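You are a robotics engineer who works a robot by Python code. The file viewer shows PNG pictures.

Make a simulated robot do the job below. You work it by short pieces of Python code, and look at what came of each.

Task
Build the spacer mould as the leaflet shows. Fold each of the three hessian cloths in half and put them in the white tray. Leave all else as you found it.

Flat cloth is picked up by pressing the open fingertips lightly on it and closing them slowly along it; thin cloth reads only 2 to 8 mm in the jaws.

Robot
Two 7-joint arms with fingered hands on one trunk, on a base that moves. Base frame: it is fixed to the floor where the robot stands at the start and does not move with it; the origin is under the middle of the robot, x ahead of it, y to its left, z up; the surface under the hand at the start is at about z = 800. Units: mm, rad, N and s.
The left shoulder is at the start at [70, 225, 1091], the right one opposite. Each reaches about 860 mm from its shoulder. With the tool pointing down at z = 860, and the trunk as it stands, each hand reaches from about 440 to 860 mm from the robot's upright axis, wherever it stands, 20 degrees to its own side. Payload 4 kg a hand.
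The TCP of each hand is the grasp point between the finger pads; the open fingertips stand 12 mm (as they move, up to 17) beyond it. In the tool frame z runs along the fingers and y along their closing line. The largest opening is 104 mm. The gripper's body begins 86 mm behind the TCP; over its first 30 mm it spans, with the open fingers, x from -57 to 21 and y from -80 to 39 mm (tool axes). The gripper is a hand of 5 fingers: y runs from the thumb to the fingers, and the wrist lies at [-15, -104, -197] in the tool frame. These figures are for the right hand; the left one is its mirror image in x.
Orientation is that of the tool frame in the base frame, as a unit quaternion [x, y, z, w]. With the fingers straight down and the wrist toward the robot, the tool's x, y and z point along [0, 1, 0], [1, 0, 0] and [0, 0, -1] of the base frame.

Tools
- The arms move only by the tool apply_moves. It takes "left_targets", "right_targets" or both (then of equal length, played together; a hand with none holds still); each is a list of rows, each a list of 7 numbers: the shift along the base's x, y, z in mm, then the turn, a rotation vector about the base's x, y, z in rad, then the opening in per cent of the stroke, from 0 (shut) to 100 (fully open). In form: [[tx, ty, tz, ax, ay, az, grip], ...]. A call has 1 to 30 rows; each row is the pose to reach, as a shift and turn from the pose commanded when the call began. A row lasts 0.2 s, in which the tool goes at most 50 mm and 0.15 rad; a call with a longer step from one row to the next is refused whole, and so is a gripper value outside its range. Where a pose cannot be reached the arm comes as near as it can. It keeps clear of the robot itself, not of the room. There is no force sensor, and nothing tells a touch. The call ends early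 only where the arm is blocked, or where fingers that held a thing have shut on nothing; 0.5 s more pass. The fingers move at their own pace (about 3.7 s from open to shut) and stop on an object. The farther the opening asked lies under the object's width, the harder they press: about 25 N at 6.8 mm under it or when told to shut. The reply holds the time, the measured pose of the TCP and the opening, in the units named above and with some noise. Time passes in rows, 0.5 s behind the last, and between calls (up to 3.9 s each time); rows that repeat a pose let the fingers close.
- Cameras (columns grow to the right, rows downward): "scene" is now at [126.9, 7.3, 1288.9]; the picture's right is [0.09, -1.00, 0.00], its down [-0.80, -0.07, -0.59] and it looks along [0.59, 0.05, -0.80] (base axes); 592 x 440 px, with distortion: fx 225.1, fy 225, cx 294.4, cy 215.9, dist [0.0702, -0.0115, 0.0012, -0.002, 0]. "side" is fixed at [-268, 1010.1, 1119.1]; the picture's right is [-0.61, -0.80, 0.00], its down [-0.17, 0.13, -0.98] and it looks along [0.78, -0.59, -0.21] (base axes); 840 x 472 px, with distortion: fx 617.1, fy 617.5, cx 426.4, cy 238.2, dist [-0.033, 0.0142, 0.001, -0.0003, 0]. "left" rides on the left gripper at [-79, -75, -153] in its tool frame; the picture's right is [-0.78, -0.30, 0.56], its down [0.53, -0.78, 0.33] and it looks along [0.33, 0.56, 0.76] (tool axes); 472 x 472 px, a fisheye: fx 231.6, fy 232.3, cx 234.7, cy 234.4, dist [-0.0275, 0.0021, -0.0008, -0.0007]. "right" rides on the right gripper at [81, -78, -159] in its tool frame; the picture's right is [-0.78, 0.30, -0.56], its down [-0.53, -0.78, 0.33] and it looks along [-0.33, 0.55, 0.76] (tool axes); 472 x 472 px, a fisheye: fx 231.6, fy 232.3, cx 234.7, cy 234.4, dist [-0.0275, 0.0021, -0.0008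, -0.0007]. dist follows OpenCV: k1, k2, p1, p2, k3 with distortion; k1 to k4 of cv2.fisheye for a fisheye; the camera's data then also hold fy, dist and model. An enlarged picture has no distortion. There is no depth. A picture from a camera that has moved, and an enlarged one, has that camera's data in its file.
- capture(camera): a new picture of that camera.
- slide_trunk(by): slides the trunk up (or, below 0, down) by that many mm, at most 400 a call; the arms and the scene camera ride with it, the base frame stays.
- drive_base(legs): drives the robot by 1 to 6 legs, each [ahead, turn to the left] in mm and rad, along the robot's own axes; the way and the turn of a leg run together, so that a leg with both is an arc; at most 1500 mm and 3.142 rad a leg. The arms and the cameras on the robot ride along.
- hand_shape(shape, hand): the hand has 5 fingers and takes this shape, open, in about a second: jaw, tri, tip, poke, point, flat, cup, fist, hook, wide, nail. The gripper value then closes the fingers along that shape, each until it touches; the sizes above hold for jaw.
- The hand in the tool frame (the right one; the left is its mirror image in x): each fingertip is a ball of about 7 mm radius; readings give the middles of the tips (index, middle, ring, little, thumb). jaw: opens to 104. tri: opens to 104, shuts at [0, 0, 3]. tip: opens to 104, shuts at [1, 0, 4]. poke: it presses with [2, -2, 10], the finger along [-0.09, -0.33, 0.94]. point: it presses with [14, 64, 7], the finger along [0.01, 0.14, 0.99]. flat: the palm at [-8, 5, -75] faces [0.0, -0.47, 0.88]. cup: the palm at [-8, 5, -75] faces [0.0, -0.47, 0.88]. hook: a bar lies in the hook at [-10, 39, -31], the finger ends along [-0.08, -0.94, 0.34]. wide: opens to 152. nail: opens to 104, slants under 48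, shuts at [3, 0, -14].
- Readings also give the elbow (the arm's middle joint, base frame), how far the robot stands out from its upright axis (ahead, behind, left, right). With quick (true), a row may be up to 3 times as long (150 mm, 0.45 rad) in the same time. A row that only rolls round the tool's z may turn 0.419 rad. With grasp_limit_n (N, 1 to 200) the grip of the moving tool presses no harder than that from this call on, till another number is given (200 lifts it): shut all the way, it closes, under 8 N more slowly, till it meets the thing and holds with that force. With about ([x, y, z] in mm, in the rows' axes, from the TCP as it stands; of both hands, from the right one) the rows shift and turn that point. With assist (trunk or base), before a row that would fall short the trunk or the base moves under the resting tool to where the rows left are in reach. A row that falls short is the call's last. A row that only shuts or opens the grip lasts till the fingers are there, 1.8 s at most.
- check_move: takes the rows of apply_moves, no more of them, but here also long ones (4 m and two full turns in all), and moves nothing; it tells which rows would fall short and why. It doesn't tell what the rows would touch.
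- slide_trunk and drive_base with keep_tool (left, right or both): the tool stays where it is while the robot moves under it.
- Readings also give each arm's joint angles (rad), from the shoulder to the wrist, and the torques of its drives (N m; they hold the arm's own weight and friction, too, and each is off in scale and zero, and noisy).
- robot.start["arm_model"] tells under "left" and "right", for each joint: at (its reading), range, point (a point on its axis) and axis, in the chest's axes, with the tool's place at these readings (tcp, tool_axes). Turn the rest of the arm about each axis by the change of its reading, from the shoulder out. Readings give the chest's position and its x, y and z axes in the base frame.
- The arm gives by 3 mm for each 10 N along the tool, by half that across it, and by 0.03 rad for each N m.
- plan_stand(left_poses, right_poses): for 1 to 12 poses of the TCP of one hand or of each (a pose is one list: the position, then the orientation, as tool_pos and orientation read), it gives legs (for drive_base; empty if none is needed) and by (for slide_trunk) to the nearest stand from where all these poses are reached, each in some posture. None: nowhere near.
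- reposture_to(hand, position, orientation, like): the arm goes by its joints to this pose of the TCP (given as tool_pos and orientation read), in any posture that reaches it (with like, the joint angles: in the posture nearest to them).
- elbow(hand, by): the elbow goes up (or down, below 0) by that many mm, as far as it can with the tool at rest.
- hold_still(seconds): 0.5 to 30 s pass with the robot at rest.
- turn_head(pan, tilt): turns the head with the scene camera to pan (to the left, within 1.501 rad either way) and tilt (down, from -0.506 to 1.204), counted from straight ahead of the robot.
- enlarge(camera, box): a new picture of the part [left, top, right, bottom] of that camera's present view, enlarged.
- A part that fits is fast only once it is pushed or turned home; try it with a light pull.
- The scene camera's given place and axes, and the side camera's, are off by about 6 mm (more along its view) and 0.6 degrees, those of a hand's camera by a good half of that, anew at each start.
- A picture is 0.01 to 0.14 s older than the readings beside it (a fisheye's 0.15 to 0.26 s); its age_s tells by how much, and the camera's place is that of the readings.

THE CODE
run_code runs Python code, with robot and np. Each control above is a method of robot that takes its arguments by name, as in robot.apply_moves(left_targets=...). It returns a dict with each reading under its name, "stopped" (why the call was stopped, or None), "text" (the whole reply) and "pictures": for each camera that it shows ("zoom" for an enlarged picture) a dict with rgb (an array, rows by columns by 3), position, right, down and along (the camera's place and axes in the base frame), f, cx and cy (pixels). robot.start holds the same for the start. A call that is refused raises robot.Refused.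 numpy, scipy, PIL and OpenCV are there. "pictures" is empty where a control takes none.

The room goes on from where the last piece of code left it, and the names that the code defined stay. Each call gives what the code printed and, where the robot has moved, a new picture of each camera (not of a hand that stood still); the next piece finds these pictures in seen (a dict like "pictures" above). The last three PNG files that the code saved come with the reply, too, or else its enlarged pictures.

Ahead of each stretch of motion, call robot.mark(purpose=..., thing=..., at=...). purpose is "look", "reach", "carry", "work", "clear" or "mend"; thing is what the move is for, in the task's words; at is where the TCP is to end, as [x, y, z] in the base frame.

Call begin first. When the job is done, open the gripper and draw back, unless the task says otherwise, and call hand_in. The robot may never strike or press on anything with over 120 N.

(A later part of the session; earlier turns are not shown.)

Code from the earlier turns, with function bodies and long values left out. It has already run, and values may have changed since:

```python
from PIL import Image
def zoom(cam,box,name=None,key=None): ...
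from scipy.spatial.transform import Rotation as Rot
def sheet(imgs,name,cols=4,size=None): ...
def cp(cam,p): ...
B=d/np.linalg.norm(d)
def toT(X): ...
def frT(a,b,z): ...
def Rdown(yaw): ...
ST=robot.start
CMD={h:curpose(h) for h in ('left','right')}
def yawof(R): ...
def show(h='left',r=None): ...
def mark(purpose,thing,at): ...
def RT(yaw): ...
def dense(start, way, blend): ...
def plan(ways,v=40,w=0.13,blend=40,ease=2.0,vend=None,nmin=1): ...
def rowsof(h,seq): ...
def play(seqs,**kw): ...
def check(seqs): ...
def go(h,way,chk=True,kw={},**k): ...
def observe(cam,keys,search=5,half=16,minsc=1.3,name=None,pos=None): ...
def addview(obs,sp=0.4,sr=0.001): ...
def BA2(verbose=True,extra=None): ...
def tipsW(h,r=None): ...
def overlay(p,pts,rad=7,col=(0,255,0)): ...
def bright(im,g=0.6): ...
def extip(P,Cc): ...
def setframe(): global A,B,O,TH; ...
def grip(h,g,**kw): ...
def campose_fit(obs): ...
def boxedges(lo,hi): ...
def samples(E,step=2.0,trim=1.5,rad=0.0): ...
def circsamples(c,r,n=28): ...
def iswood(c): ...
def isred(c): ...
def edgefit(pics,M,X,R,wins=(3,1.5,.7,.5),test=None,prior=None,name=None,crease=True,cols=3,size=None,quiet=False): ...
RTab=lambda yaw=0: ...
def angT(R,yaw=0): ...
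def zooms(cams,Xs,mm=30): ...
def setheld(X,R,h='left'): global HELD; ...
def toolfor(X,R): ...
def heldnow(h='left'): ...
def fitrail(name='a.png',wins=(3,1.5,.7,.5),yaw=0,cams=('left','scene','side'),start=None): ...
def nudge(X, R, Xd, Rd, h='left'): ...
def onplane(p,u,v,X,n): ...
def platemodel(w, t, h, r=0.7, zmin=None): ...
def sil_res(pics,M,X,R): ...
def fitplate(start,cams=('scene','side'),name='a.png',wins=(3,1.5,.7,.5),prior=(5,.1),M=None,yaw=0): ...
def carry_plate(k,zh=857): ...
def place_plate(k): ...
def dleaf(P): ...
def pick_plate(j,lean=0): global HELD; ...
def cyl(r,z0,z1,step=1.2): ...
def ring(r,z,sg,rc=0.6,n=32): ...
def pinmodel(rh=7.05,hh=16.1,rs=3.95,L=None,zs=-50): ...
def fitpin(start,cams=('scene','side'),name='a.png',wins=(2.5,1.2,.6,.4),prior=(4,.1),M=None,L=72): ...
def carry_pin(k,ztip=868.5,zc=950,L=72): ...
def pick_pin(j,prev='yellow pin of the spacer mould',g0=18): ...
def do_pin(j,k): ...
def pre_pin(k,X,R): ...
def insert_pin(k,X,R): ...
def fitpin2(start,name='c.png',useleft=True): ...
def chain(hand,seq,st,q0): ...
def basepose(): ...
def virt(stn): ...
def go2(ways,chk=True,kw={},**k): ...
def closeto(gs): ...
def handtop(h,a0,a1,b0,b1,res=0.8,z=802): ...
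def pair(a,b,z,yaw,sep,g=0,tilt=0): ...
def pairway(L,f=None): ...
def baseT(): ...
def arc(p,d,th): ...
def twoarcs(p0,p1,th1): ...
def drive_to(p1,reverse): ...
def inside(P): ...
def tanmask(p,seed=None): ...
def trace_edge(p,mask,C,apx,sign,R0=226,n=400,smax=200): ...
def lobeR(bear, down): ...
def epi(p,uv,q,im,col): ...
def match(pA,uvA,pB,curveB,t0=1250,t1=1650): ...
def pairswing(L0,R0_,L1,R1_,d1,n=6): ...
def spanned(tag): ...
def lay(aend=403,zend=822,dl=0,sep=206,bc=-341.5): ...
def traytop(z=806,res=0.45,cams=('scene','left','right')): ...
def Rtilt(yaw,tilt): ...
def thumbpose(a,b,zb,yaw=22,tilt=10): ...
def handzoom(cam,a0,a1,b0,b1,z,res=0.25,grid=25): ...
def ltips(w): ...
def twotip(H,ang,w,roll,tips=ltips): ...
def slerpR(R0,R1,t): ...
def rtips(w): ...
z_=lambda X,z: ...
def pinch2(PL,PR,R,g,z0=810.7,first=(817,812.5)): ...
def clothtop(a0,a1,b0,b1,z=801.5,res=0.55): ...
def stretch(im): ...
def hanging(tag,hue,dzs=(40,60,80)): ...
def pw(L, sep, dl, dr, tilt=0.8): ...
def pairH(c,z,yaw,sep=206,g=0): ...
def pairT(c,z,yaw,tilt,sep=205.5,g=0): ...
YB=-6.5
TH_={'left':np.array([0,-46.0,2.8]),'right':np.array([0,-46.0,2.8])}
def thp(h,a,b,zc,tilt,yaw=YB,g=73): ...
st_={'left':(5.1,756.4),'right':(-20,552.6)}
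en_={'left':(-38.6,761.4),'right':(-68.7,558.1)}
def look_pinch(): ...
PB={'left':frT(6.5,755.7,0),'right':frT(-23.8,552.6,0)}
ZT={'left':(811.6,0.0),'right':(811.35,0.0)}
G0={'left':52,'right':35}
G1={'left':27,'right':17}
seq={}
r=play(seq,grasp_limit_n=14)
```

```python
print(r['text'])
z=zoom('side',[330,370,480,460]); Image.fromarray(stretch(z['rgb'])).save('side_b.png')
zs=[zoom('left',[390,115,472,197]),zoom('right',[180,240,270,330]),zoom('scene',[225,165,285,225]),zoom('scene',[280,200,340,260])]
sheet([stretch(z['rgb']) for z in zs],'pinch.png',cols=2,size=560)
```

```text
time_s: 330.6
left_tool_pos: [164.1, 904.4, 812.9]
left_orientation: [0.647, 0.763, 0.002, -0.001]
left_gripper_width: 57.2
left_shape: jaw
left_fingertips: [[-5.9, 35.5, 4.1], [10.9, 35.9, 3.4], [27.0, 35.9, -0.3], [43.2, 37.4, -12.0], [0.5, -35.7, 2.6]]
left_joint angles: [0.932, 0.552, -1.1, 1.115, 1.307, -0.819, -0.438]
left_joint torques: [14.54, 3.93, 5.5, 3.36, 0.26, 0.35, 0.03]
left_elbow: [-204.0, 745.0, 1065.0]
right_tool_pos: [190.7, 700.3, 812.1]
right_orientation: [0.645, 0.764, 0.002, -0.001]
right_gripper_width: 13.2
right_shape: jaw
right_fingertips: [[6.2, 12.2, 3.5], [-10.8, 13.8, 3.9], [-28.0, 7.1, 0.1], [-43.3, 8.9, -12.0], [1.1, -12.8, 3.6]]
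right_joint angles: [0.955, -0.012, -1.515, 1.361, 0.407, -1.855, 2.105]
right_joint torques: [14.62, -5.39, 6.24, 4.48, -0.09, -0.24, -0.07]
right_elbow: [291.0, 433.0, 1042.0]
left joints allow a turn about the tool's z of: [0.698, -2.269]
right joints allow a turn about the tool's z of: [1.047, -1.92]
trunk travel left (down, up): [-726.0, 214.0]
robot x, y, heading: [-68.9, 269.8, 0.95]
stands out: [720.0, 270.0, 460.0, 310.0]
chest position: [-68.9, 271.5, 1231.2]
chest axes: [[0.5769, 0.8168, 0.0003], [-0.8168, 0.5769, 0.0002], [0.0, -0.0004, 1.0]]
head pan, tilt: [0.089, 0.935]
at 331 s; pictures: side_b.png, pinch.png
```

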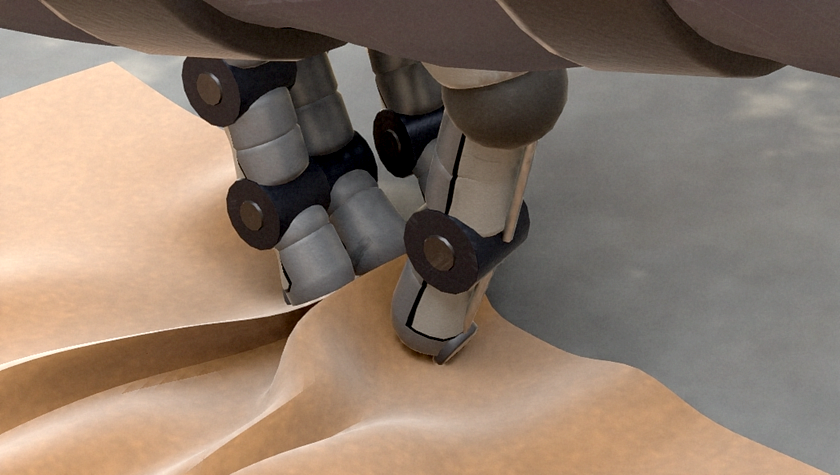

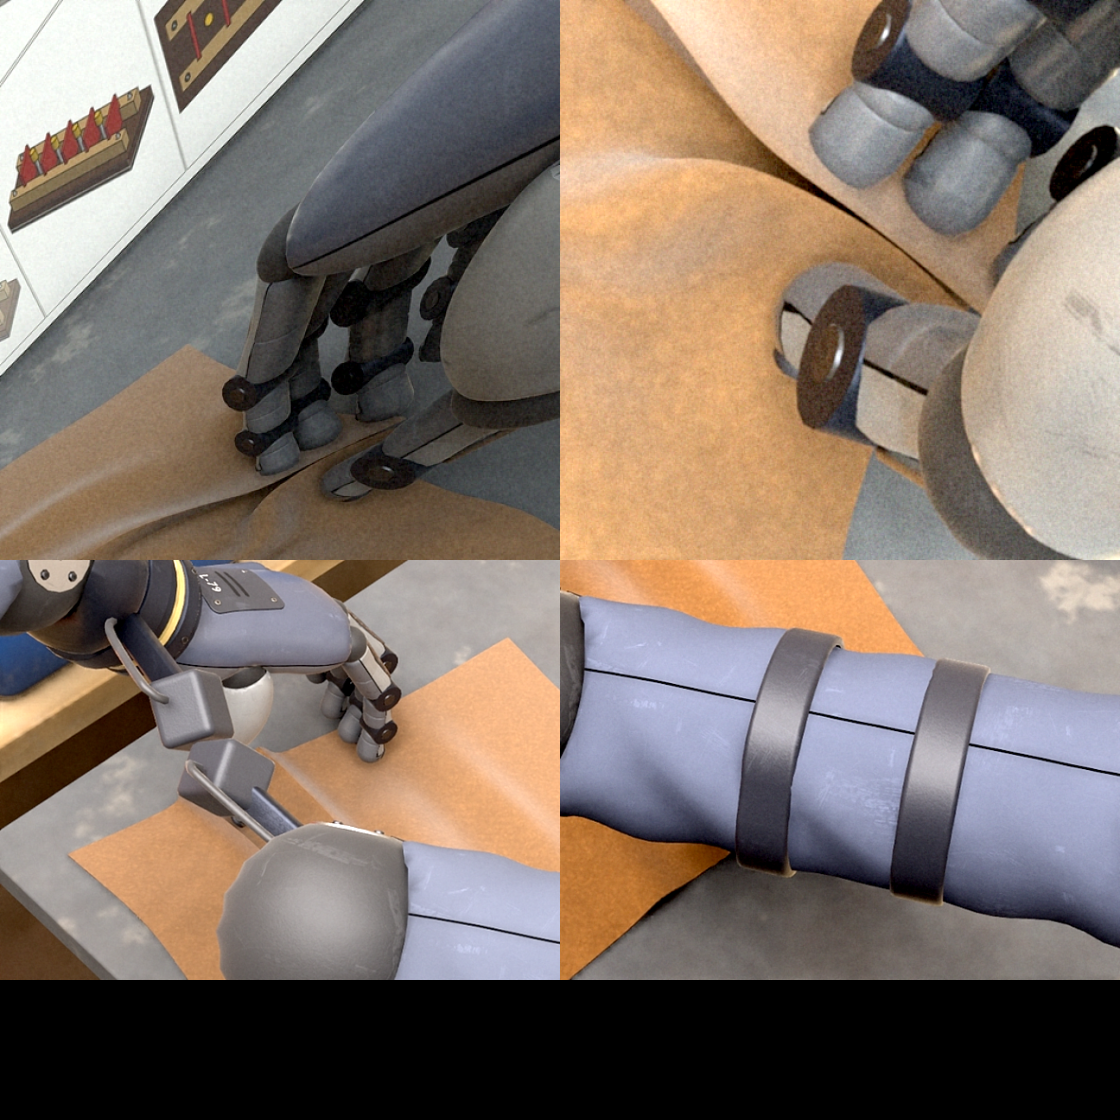

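```python
RL1=Rtilt(YB,-0.8); XL1=z_(PB['left'],812.25)
XR1,RR1=CMD['right']
seq={'left':[(XL1+[0,0,0.6],RL1,55),(XL1,RL1,22)]+[(XL1,RL1,22)]*2,
     'right':[(XR1+[0,0,0.1],RR1,17),(XR1+[0,0,0.2],RR1,0),(XR1+[0,0,0.5],RR1,0),(XR1+[0,0,0.8],RR1,0)]}
r=play(seq,grasp_limit_n=14)
look_pinch()
```

```text
left t 332.7 stop None T [  7.31 755.81 812.1 ] yaw -6.57 err [ 0.81  0.11 -0.15] [ 0.17 -0.22 -0.07] w 16.7 q [ 0.94  0.55 -1.1   1.11  1.3  -0.83 -0.43] elb [-202.0, 745.0, 1066.0] chest [-68.8, 271.8, 1231.2]
[[-5.8, 9.8, 3.3], [10.5, 16.8, 2.5], [27.9, 9.5, 0.2], [42.5, 11.8, -11.3], [0.2, -11.6, 2.3]]
right t 332.7 stop None T [-22.53 553.09 812.7 ] yaw -6.48 err [1.27 0.49 0.45] [ 0.25 -0.06  0.02] w 6.2 q [ 0.96 -0.01 -1.51  1.36  0.41 -1.85  2.1 ] elb [292.0, 434.0, 1042.0] chest [-68.8, 271.8, 1231.2]
[[5.6, 8.7, 3.4], [-11.9, 10.4, 4.1], [-27.7, 4.5, 0.6], [-42.9, 6.3, -12.1], [1.9, -6.1, 0.9]]
at 333 s; pictures: scene, right, left, side, brown_now.png, pinch.png, side_b.png
```

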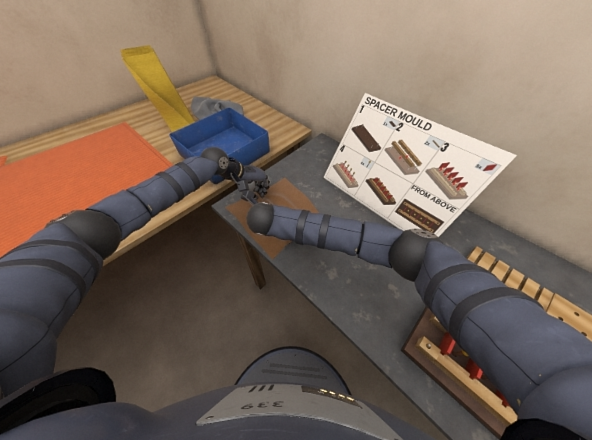

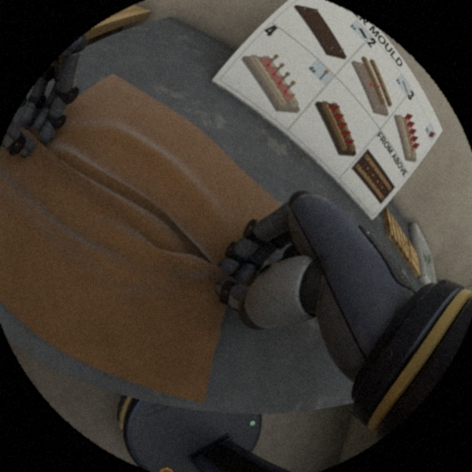

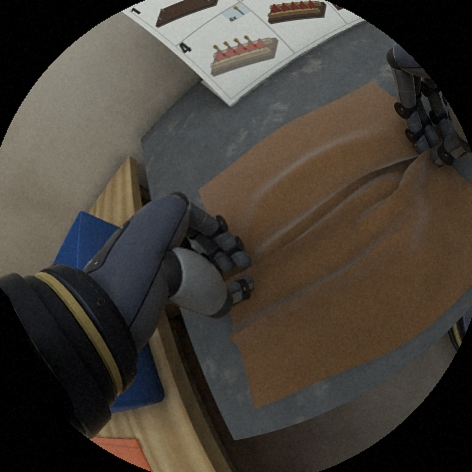

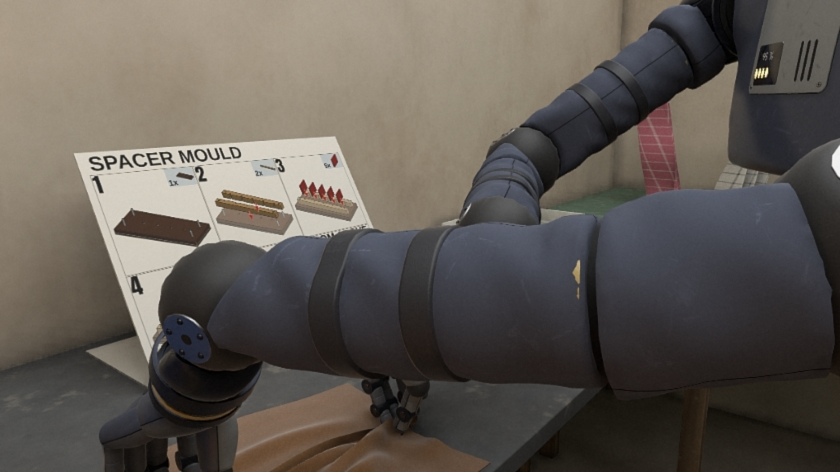

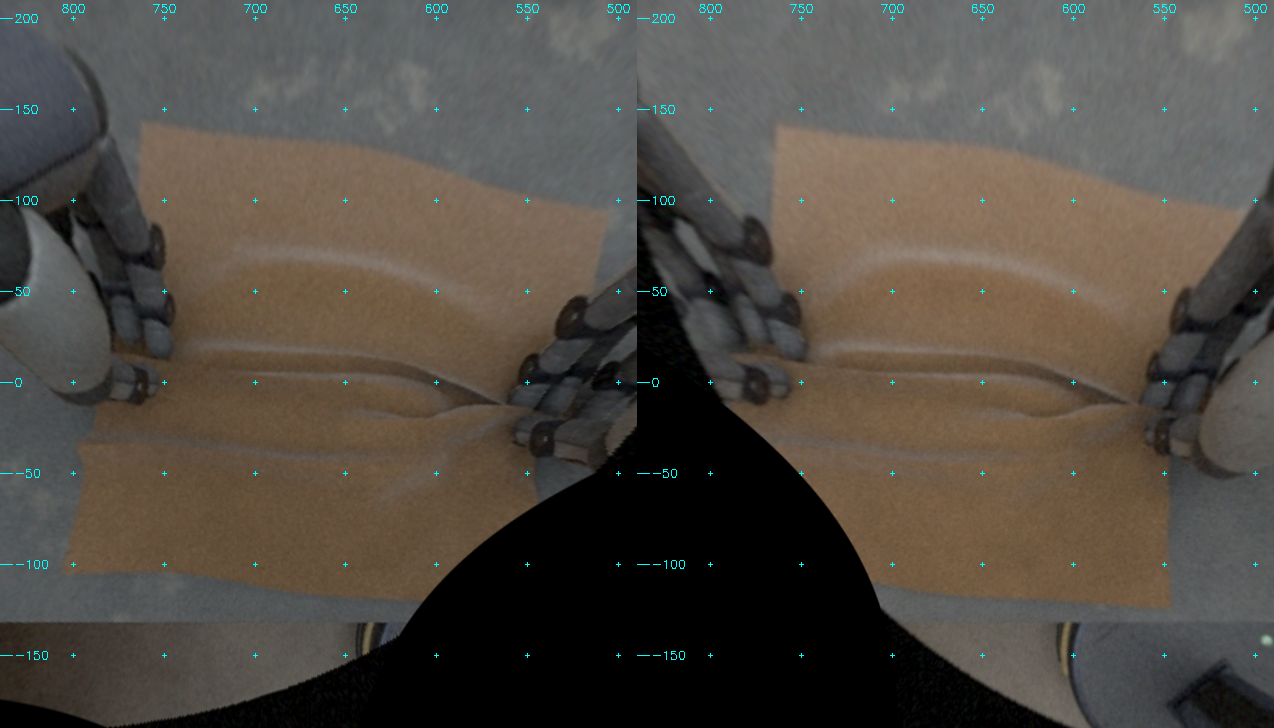

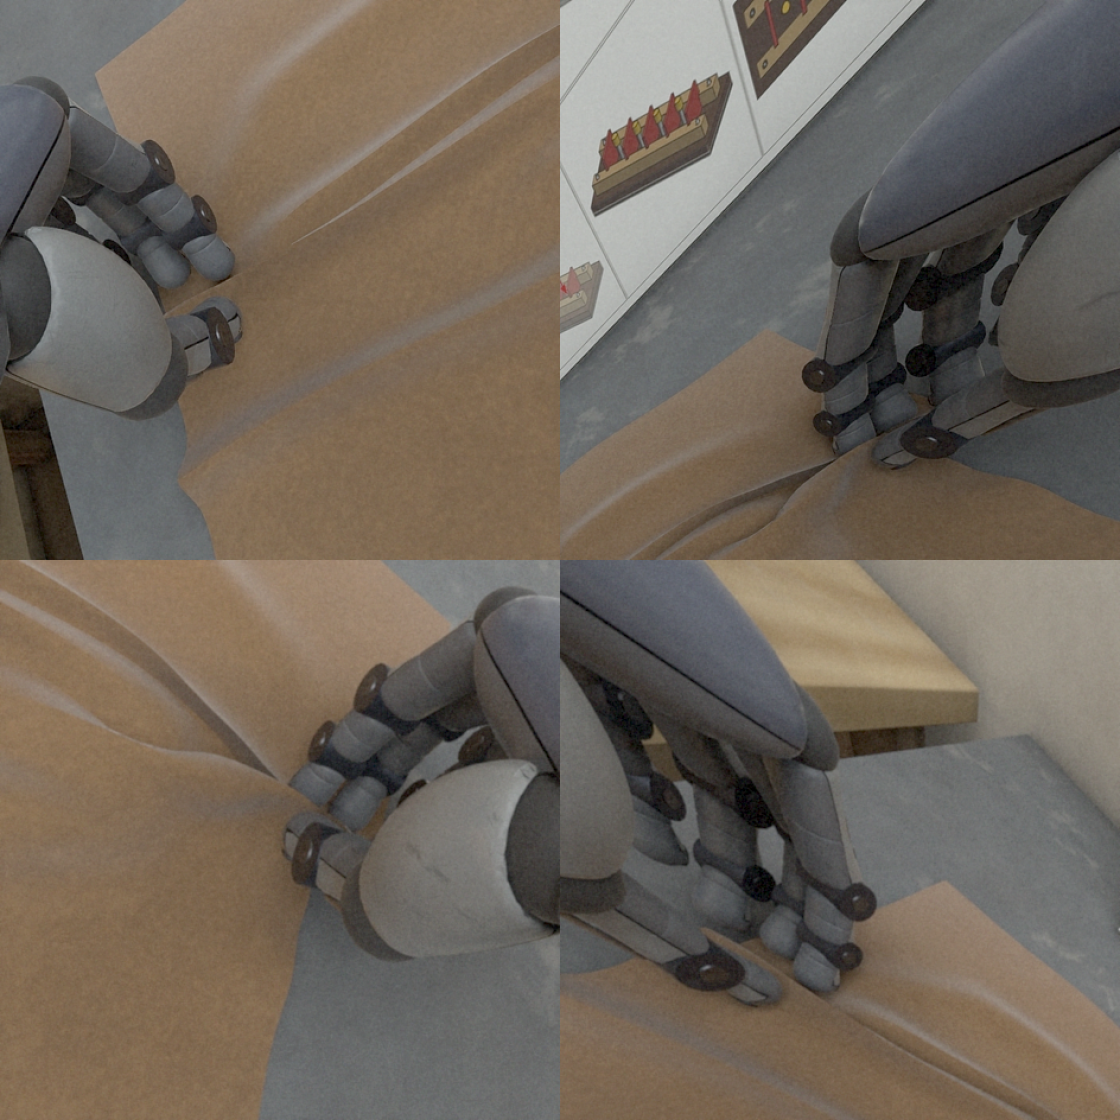

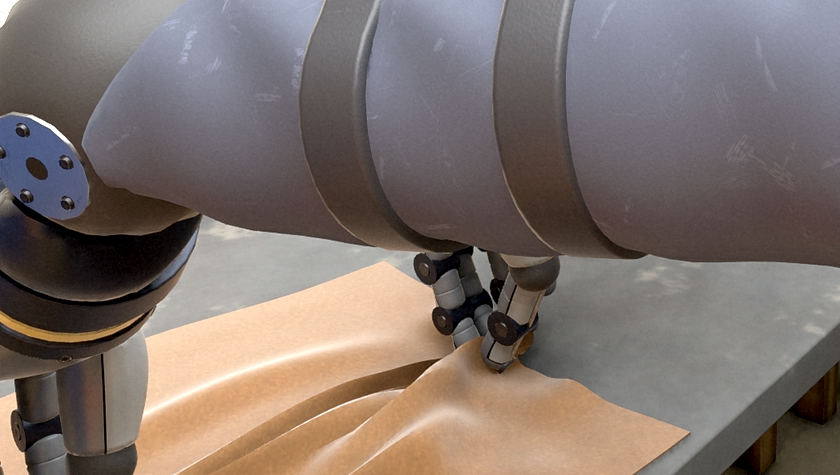

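```python
XL1,RL1=CMD['left']; XR1,RR1=CMD['right']
mark('carry','brown hessian cloth: lift it by its midline',XR1+[0,0,35])
seq={'left':[(XL1,RL1,0),(XL1+[0,0,0.5],RL1,0)]+[(XL1+[0,0,d],RL1,0) for d in (3,10,20,29,35)],
     'right':[(XR1,RR1,0),(XR1,RR1,0)]+[(XR1+[0,0,d],RR1,0) for d in (3,10,20,29,35)]}
r=play(seq,grasp_limit_n=14)
look_pinch()
```

```text
STOPPED stopped in row 7 (left hand): the held thing left the tool; the commanded pose is now the measured one
time_s: 335.1
left_tool_pos: [163.5, 904.5, 846.6]
left_orientation: [0.647, 0.763, -0.003, -0.004]
left_gripper_width: 0.0
left_shape: jaw
left_fingertips: [[-6.4, 3.9, 4.0], [10.7, 4.1, 3.7], [28.6, 3.1, 0.1], [42.9, 5.2, -12.2], [1.0, -4.1, 1.7]]
left_joint angles: [0.974, 0.583, -1.093, 1.19, 1.288, -0.89, -0.37]
left_joint torques: [15.65, 2.87, 6.83, 3.6, 0.32, 0.75, 0.04]
left_elbow: [-210.0, 752.0, 1078.0]
right_tool_pos: [190.6, 701.0, 846.6]
right_orientation: [0.645, 0.764, 0.001, -0.001]
right_gripper_width: 4.6
right_shape: jaw
right_fingertips: [[6.9, 8.3, 3.7], [-11.9, 10.4, 4.1
left t 335.1 stop stopped in row 7 (left hand): the held thing left the tool; the commanded pose is now the measured one T [  6.78 756.16 846.6 ] yaw -6.57 err [0. 0. 0.] [0. 0. 0.] w 0.0 q [ 0.97  0.58 -1.09  1.19  1.29 -0.89 -0.37] elb [-210.0, 752.0, 1078.0] chest [-68.9, 272.2, 1231.2]
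[[-6.4, 3.9, 4.0], [10.7, 4.1, 3.7], [28.6, 3.1, 0.1], [42.9, 5.2, -12.2], [1.0, -4.1, 1.7]]
right t 335.1 stop stopped in row 7 (left hand): the held thing left the tool; the commanded pose is now the measured one T [-23.16 553.06 846.6 ] yaw -6.32 err [0. 0. 0.] [0. 0. 0.] w 4.6 q [ 0.99 -0.   -1.47  1.43  0.43 -1.93  2.09] elb [298.0, 437.0, 1052.0] chest [-68.9, 272.2, 1231.2]
[[6.9, 8.3, 3.7], [-11.9, 10.4, 4.1], [-27.3, 3.1, -0.4], [-43.8, 4.9, -11.4], [1.9, -6.1, 0.9]]
at 335 s; pictures: scene, right, left, side, brown_now.png, pinch.png, side_b.png
```

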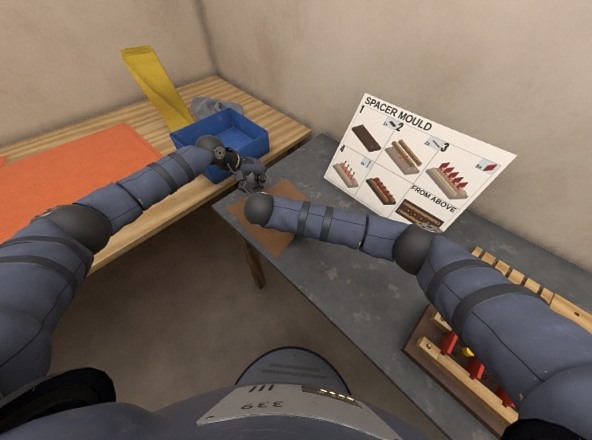

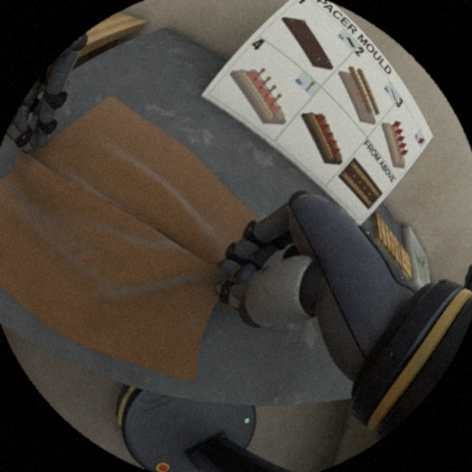

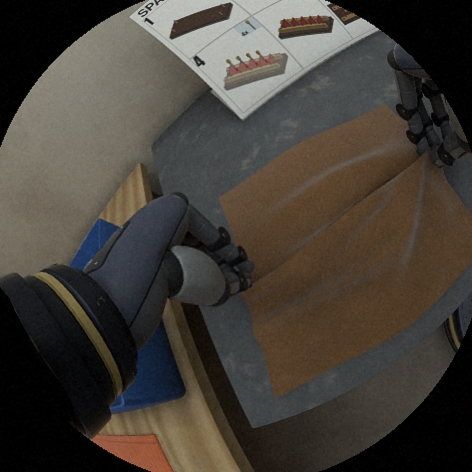

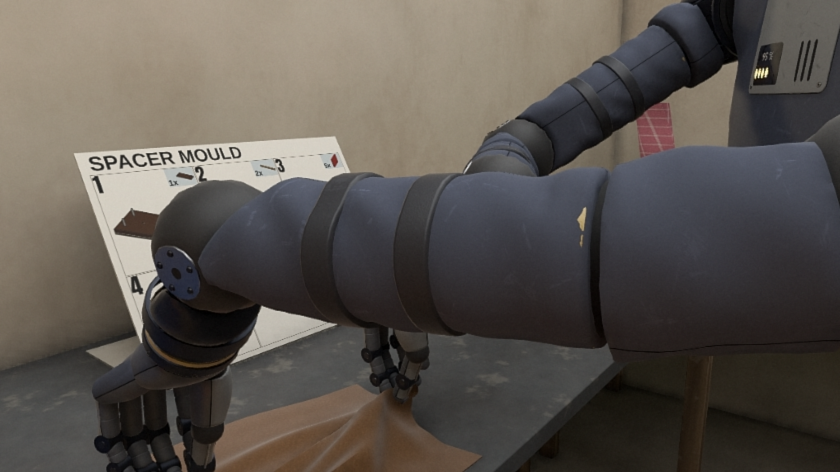

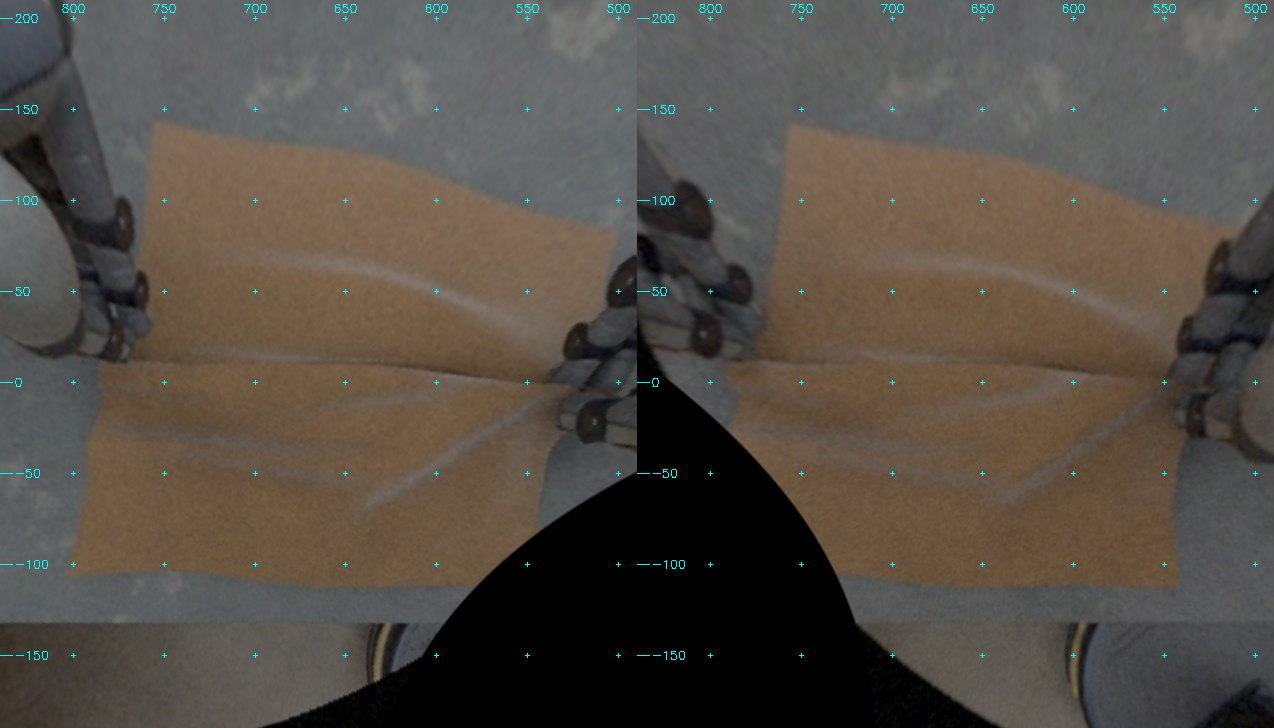

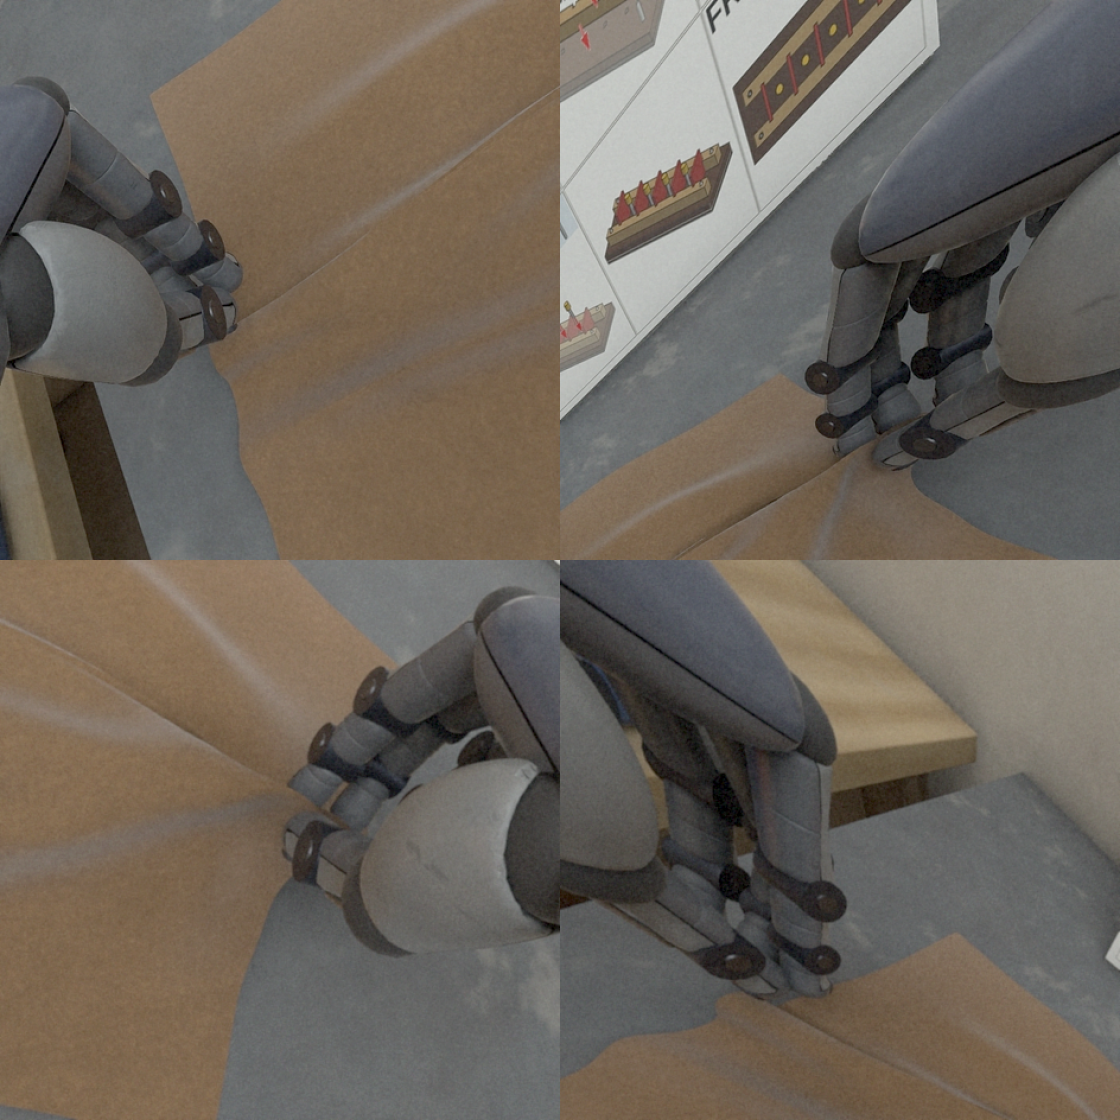

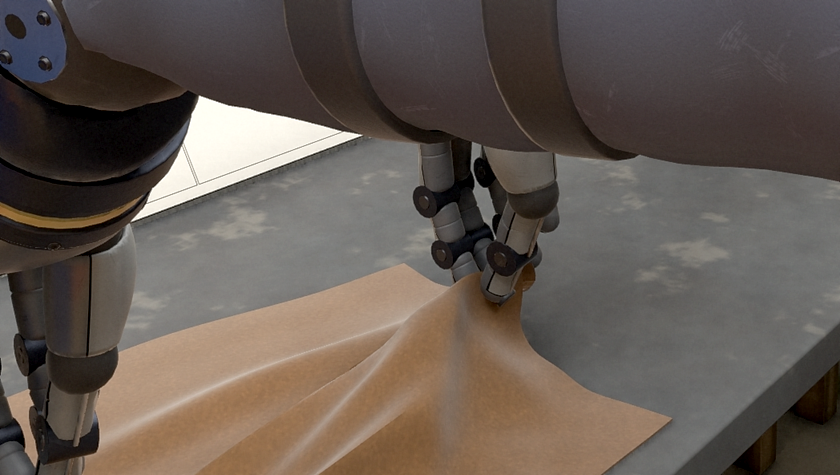

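```python
zs=[zoom('left',[215,235,325,345]),zoom('right',[0,115,90,205]),zoom('scene',[225,175,275,225]),zoom('side',[150,400,300,472])]
sheet([stretch(z['rgb']) for z in zs],'pinch.png',cols=2,size=620)
ims=[handzoom(c,-60,60,700,810,808,0.2,10) for c in ('left','right','scene')]
sheet([stretch(i) for i in ims],'corner.png',cols=3)
print([toT(cp(c,robot.capture(camera=c)['pictures'][c])['position']) for c in ('left','right','scene')])
```

```text
[array([ -83.54,  685.33, 1012.57]), array([-85.8 , 638.52, 998.34]), array([-292.24,  301.96, 1418.58])]
at 335 s; pictures: pinch.png, corner.png
```

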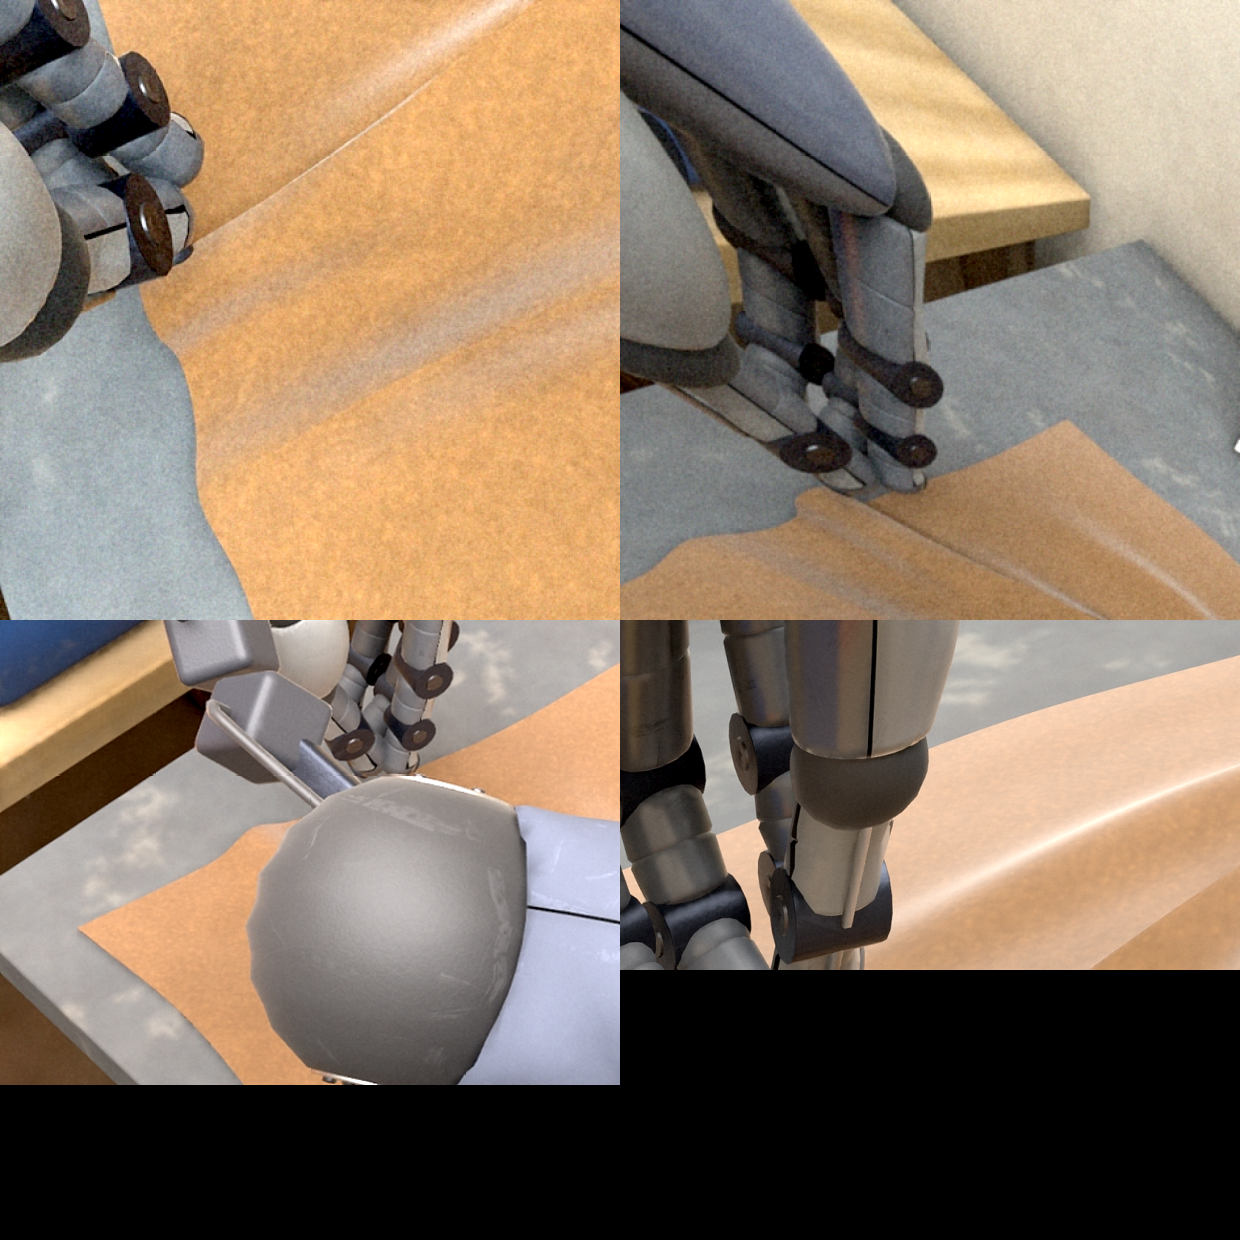

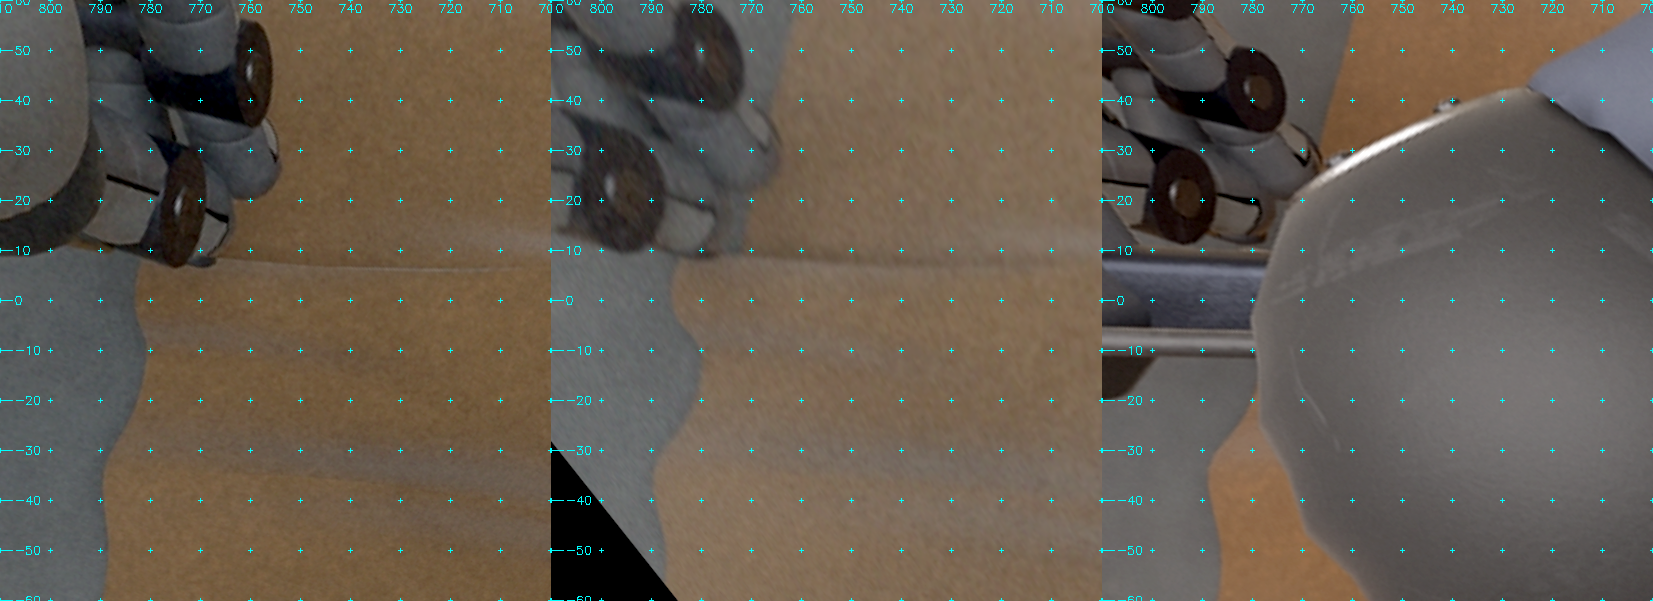

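```python
X,R=CMD['left']; RL1=Rtilt(YB,0.0); T=frT(11.3,749.5,0)
seq={'left':[(z_(X+(T-X)*t,z),slerpR(R,RL1,t),43) for t,z in ((.15,845),(.3,843),(.45,840),(.6,837),(.75,834),(.9,831),(1,827),(1,822),(1,817),(1,813.3),(1,811.5),(1,811.5))]+[(z_(T,811.5),RL1,0),(z_(T,811.7),RL1,0),(z_(T,812),RL1,0)]}
mark('mend','brown hessian cloth: pinch its left end again',z_(T,812))
r=play(seq,grasp_limit_n=14)
look_pinch()
```

```text
left t 340.1 stop None T [ 11.31 750.19 814.3 ] yaw -6.48 err [0.01 0.69 2.3 ] [ 0.09 -0.07  0.02] w 0.0 q [ 0.93  0.54 -1.09  1.12  1.28 -0.82 -0.42] elb [-201.0, 743.0, 1063.0] chest [-69.1, 271.6, 1231.2]
[[-7.9, 4.3, 5.0], [11.1, 6.7, 2.8], [28.0, 0.7, -0.4], [41.3, 0.1, -13.0], [-1.3, -9.2, 2.4]]
right t 340.1 stop None T [-23.45 553.15 846.7 ] yaw -6.32 err [-0.29  0.08  0.1 ] [0. 0. 0.] w 4.6 q [ 0.99 -0.   -1.47  1.43  0.43 -1.93  2.09] elb [298.0, 438.0, 1052.0] chest [-69.1, 271.6, 1231.2]
[[6.9, 8.3, 3.7], [-11.9, 10.4, 4.1], [-27.3, 3.1, -0.4], [-43.8, 4.9, -11.4], [1.9, -6.1, 0.9]]
at 340 s; pictures: scene, left, side, brown_now.png, pinch.png, side_b.png
```

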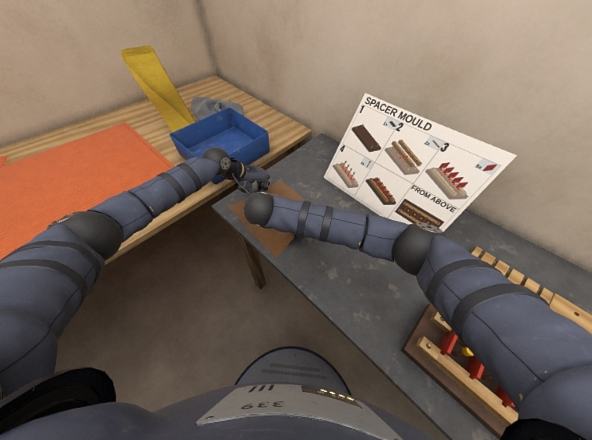

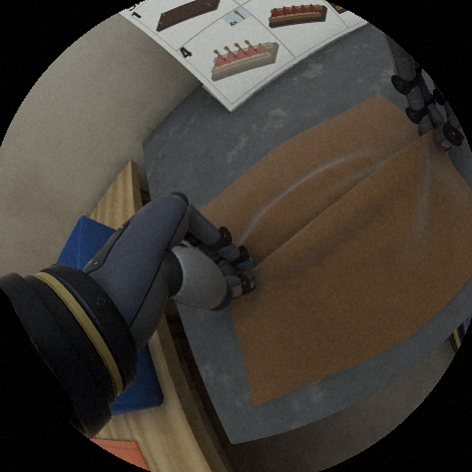

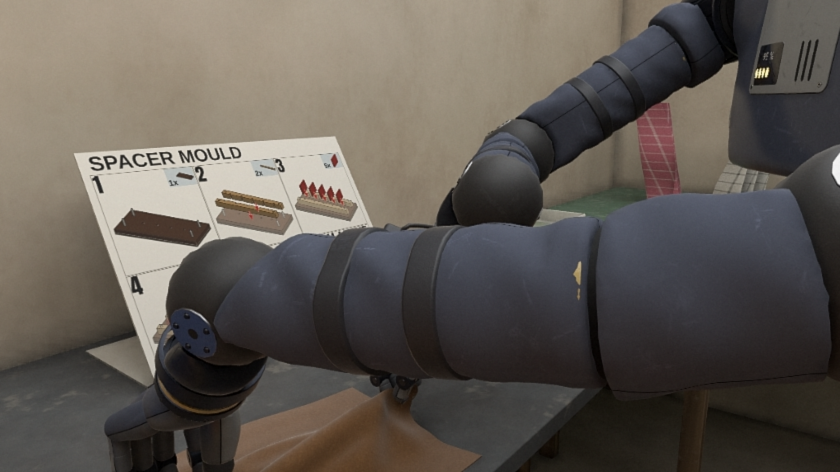

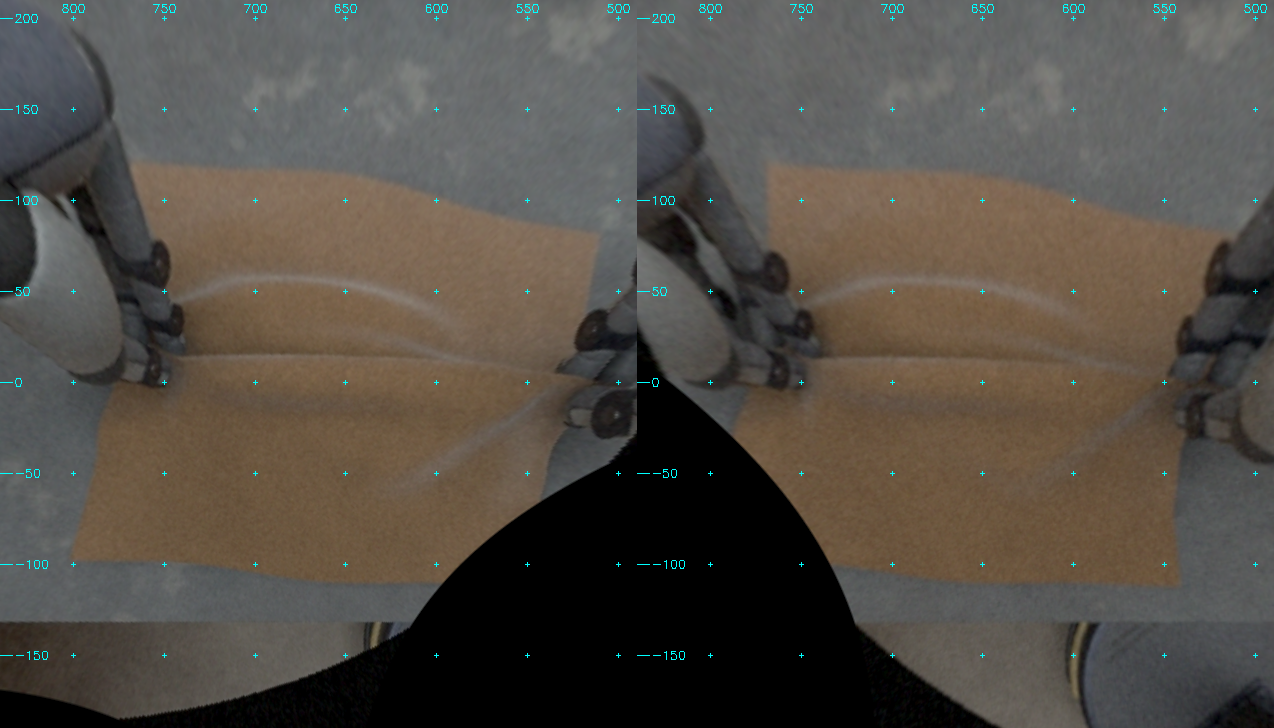

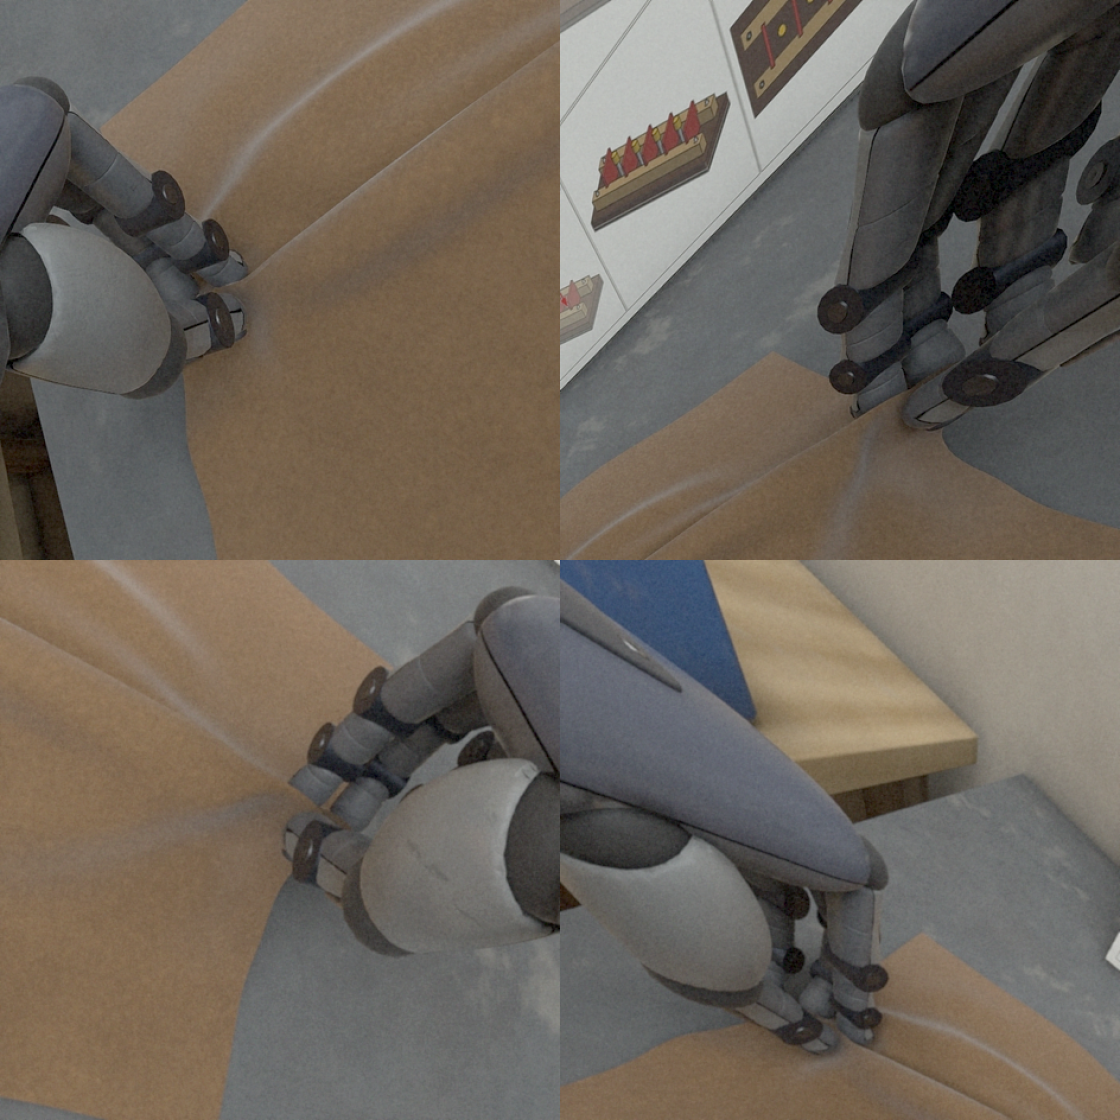

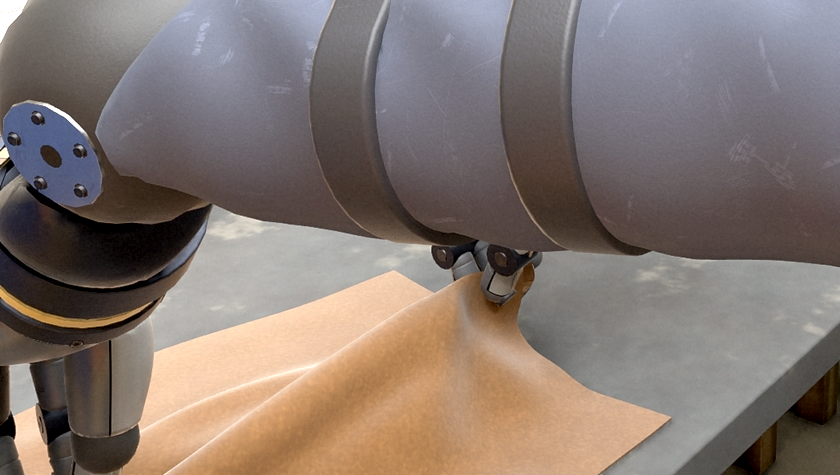

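```python
XL1,RL1=CMD['left']
mark('carry','brown hessian cloth: lift it by its midline',XL1+[0,0,40])
RL2=Rot.from_rotvec(-np.radians(3.5)*RTab(YB)[:,0]).as_matrix()@RL1
print(toT(XL1+RL2@[-79,-75,-153]),toT(XL1+RL1@[-79,-75,-153]))
seq={'left':[(XL1+[0,0,d]-B*0.04*d,slerpR(RL1,RL2,min(1,d/25)),0) for d in (4,12,22,31,36)]}
r=play(seq)
look_pinch()
```

```text
[-71.09 688.92 969.54] [-72.16 679.5  965.  ]
left t 341.4 stop None T [ 11.4  747.56 848.2 ] yaw -6.55 err [ 0.1 -0.5  0.2] [-0.    0.04 -0.05] w 0.0 q [ 0.96  0.56 -1.06  1.16  1.34 -0.92 -0.4 ] elb [-204.0, 750.0, 1075.0] chest [-68.9, 272.1, 1231.2]
[[-3.9, 6.2, 4.2], [11.7, 6.0, 3.3], [28.0, 0.7, -0.4], [41.3, 0.1, -13.0], [2.3, -6.7, 1.9]]
right t 341.4 stop None T [-23.16 553.06 846.6 ] yaw -6.48 err [0. 0. 0.] [ 0.    0.   -0.16] w 4.6 q [ 0.99 -0.   -1.47  1.43  0.43 -1.93  2.09] elb [298.0, 437.0, 1052.0] chest [-68.9, 272.1, 1231.2]
[[6.9, 8.3, 3.7], [-11.9, 10.4, 4.1], [-27.3, 3.1, -0.4], [-43.8, 4.9, -11.4], [1.9, -6.1, 0.9]]
at 341 s; pictures: scene, left, side, brown_now.png, pinch.png, side_b.png
```

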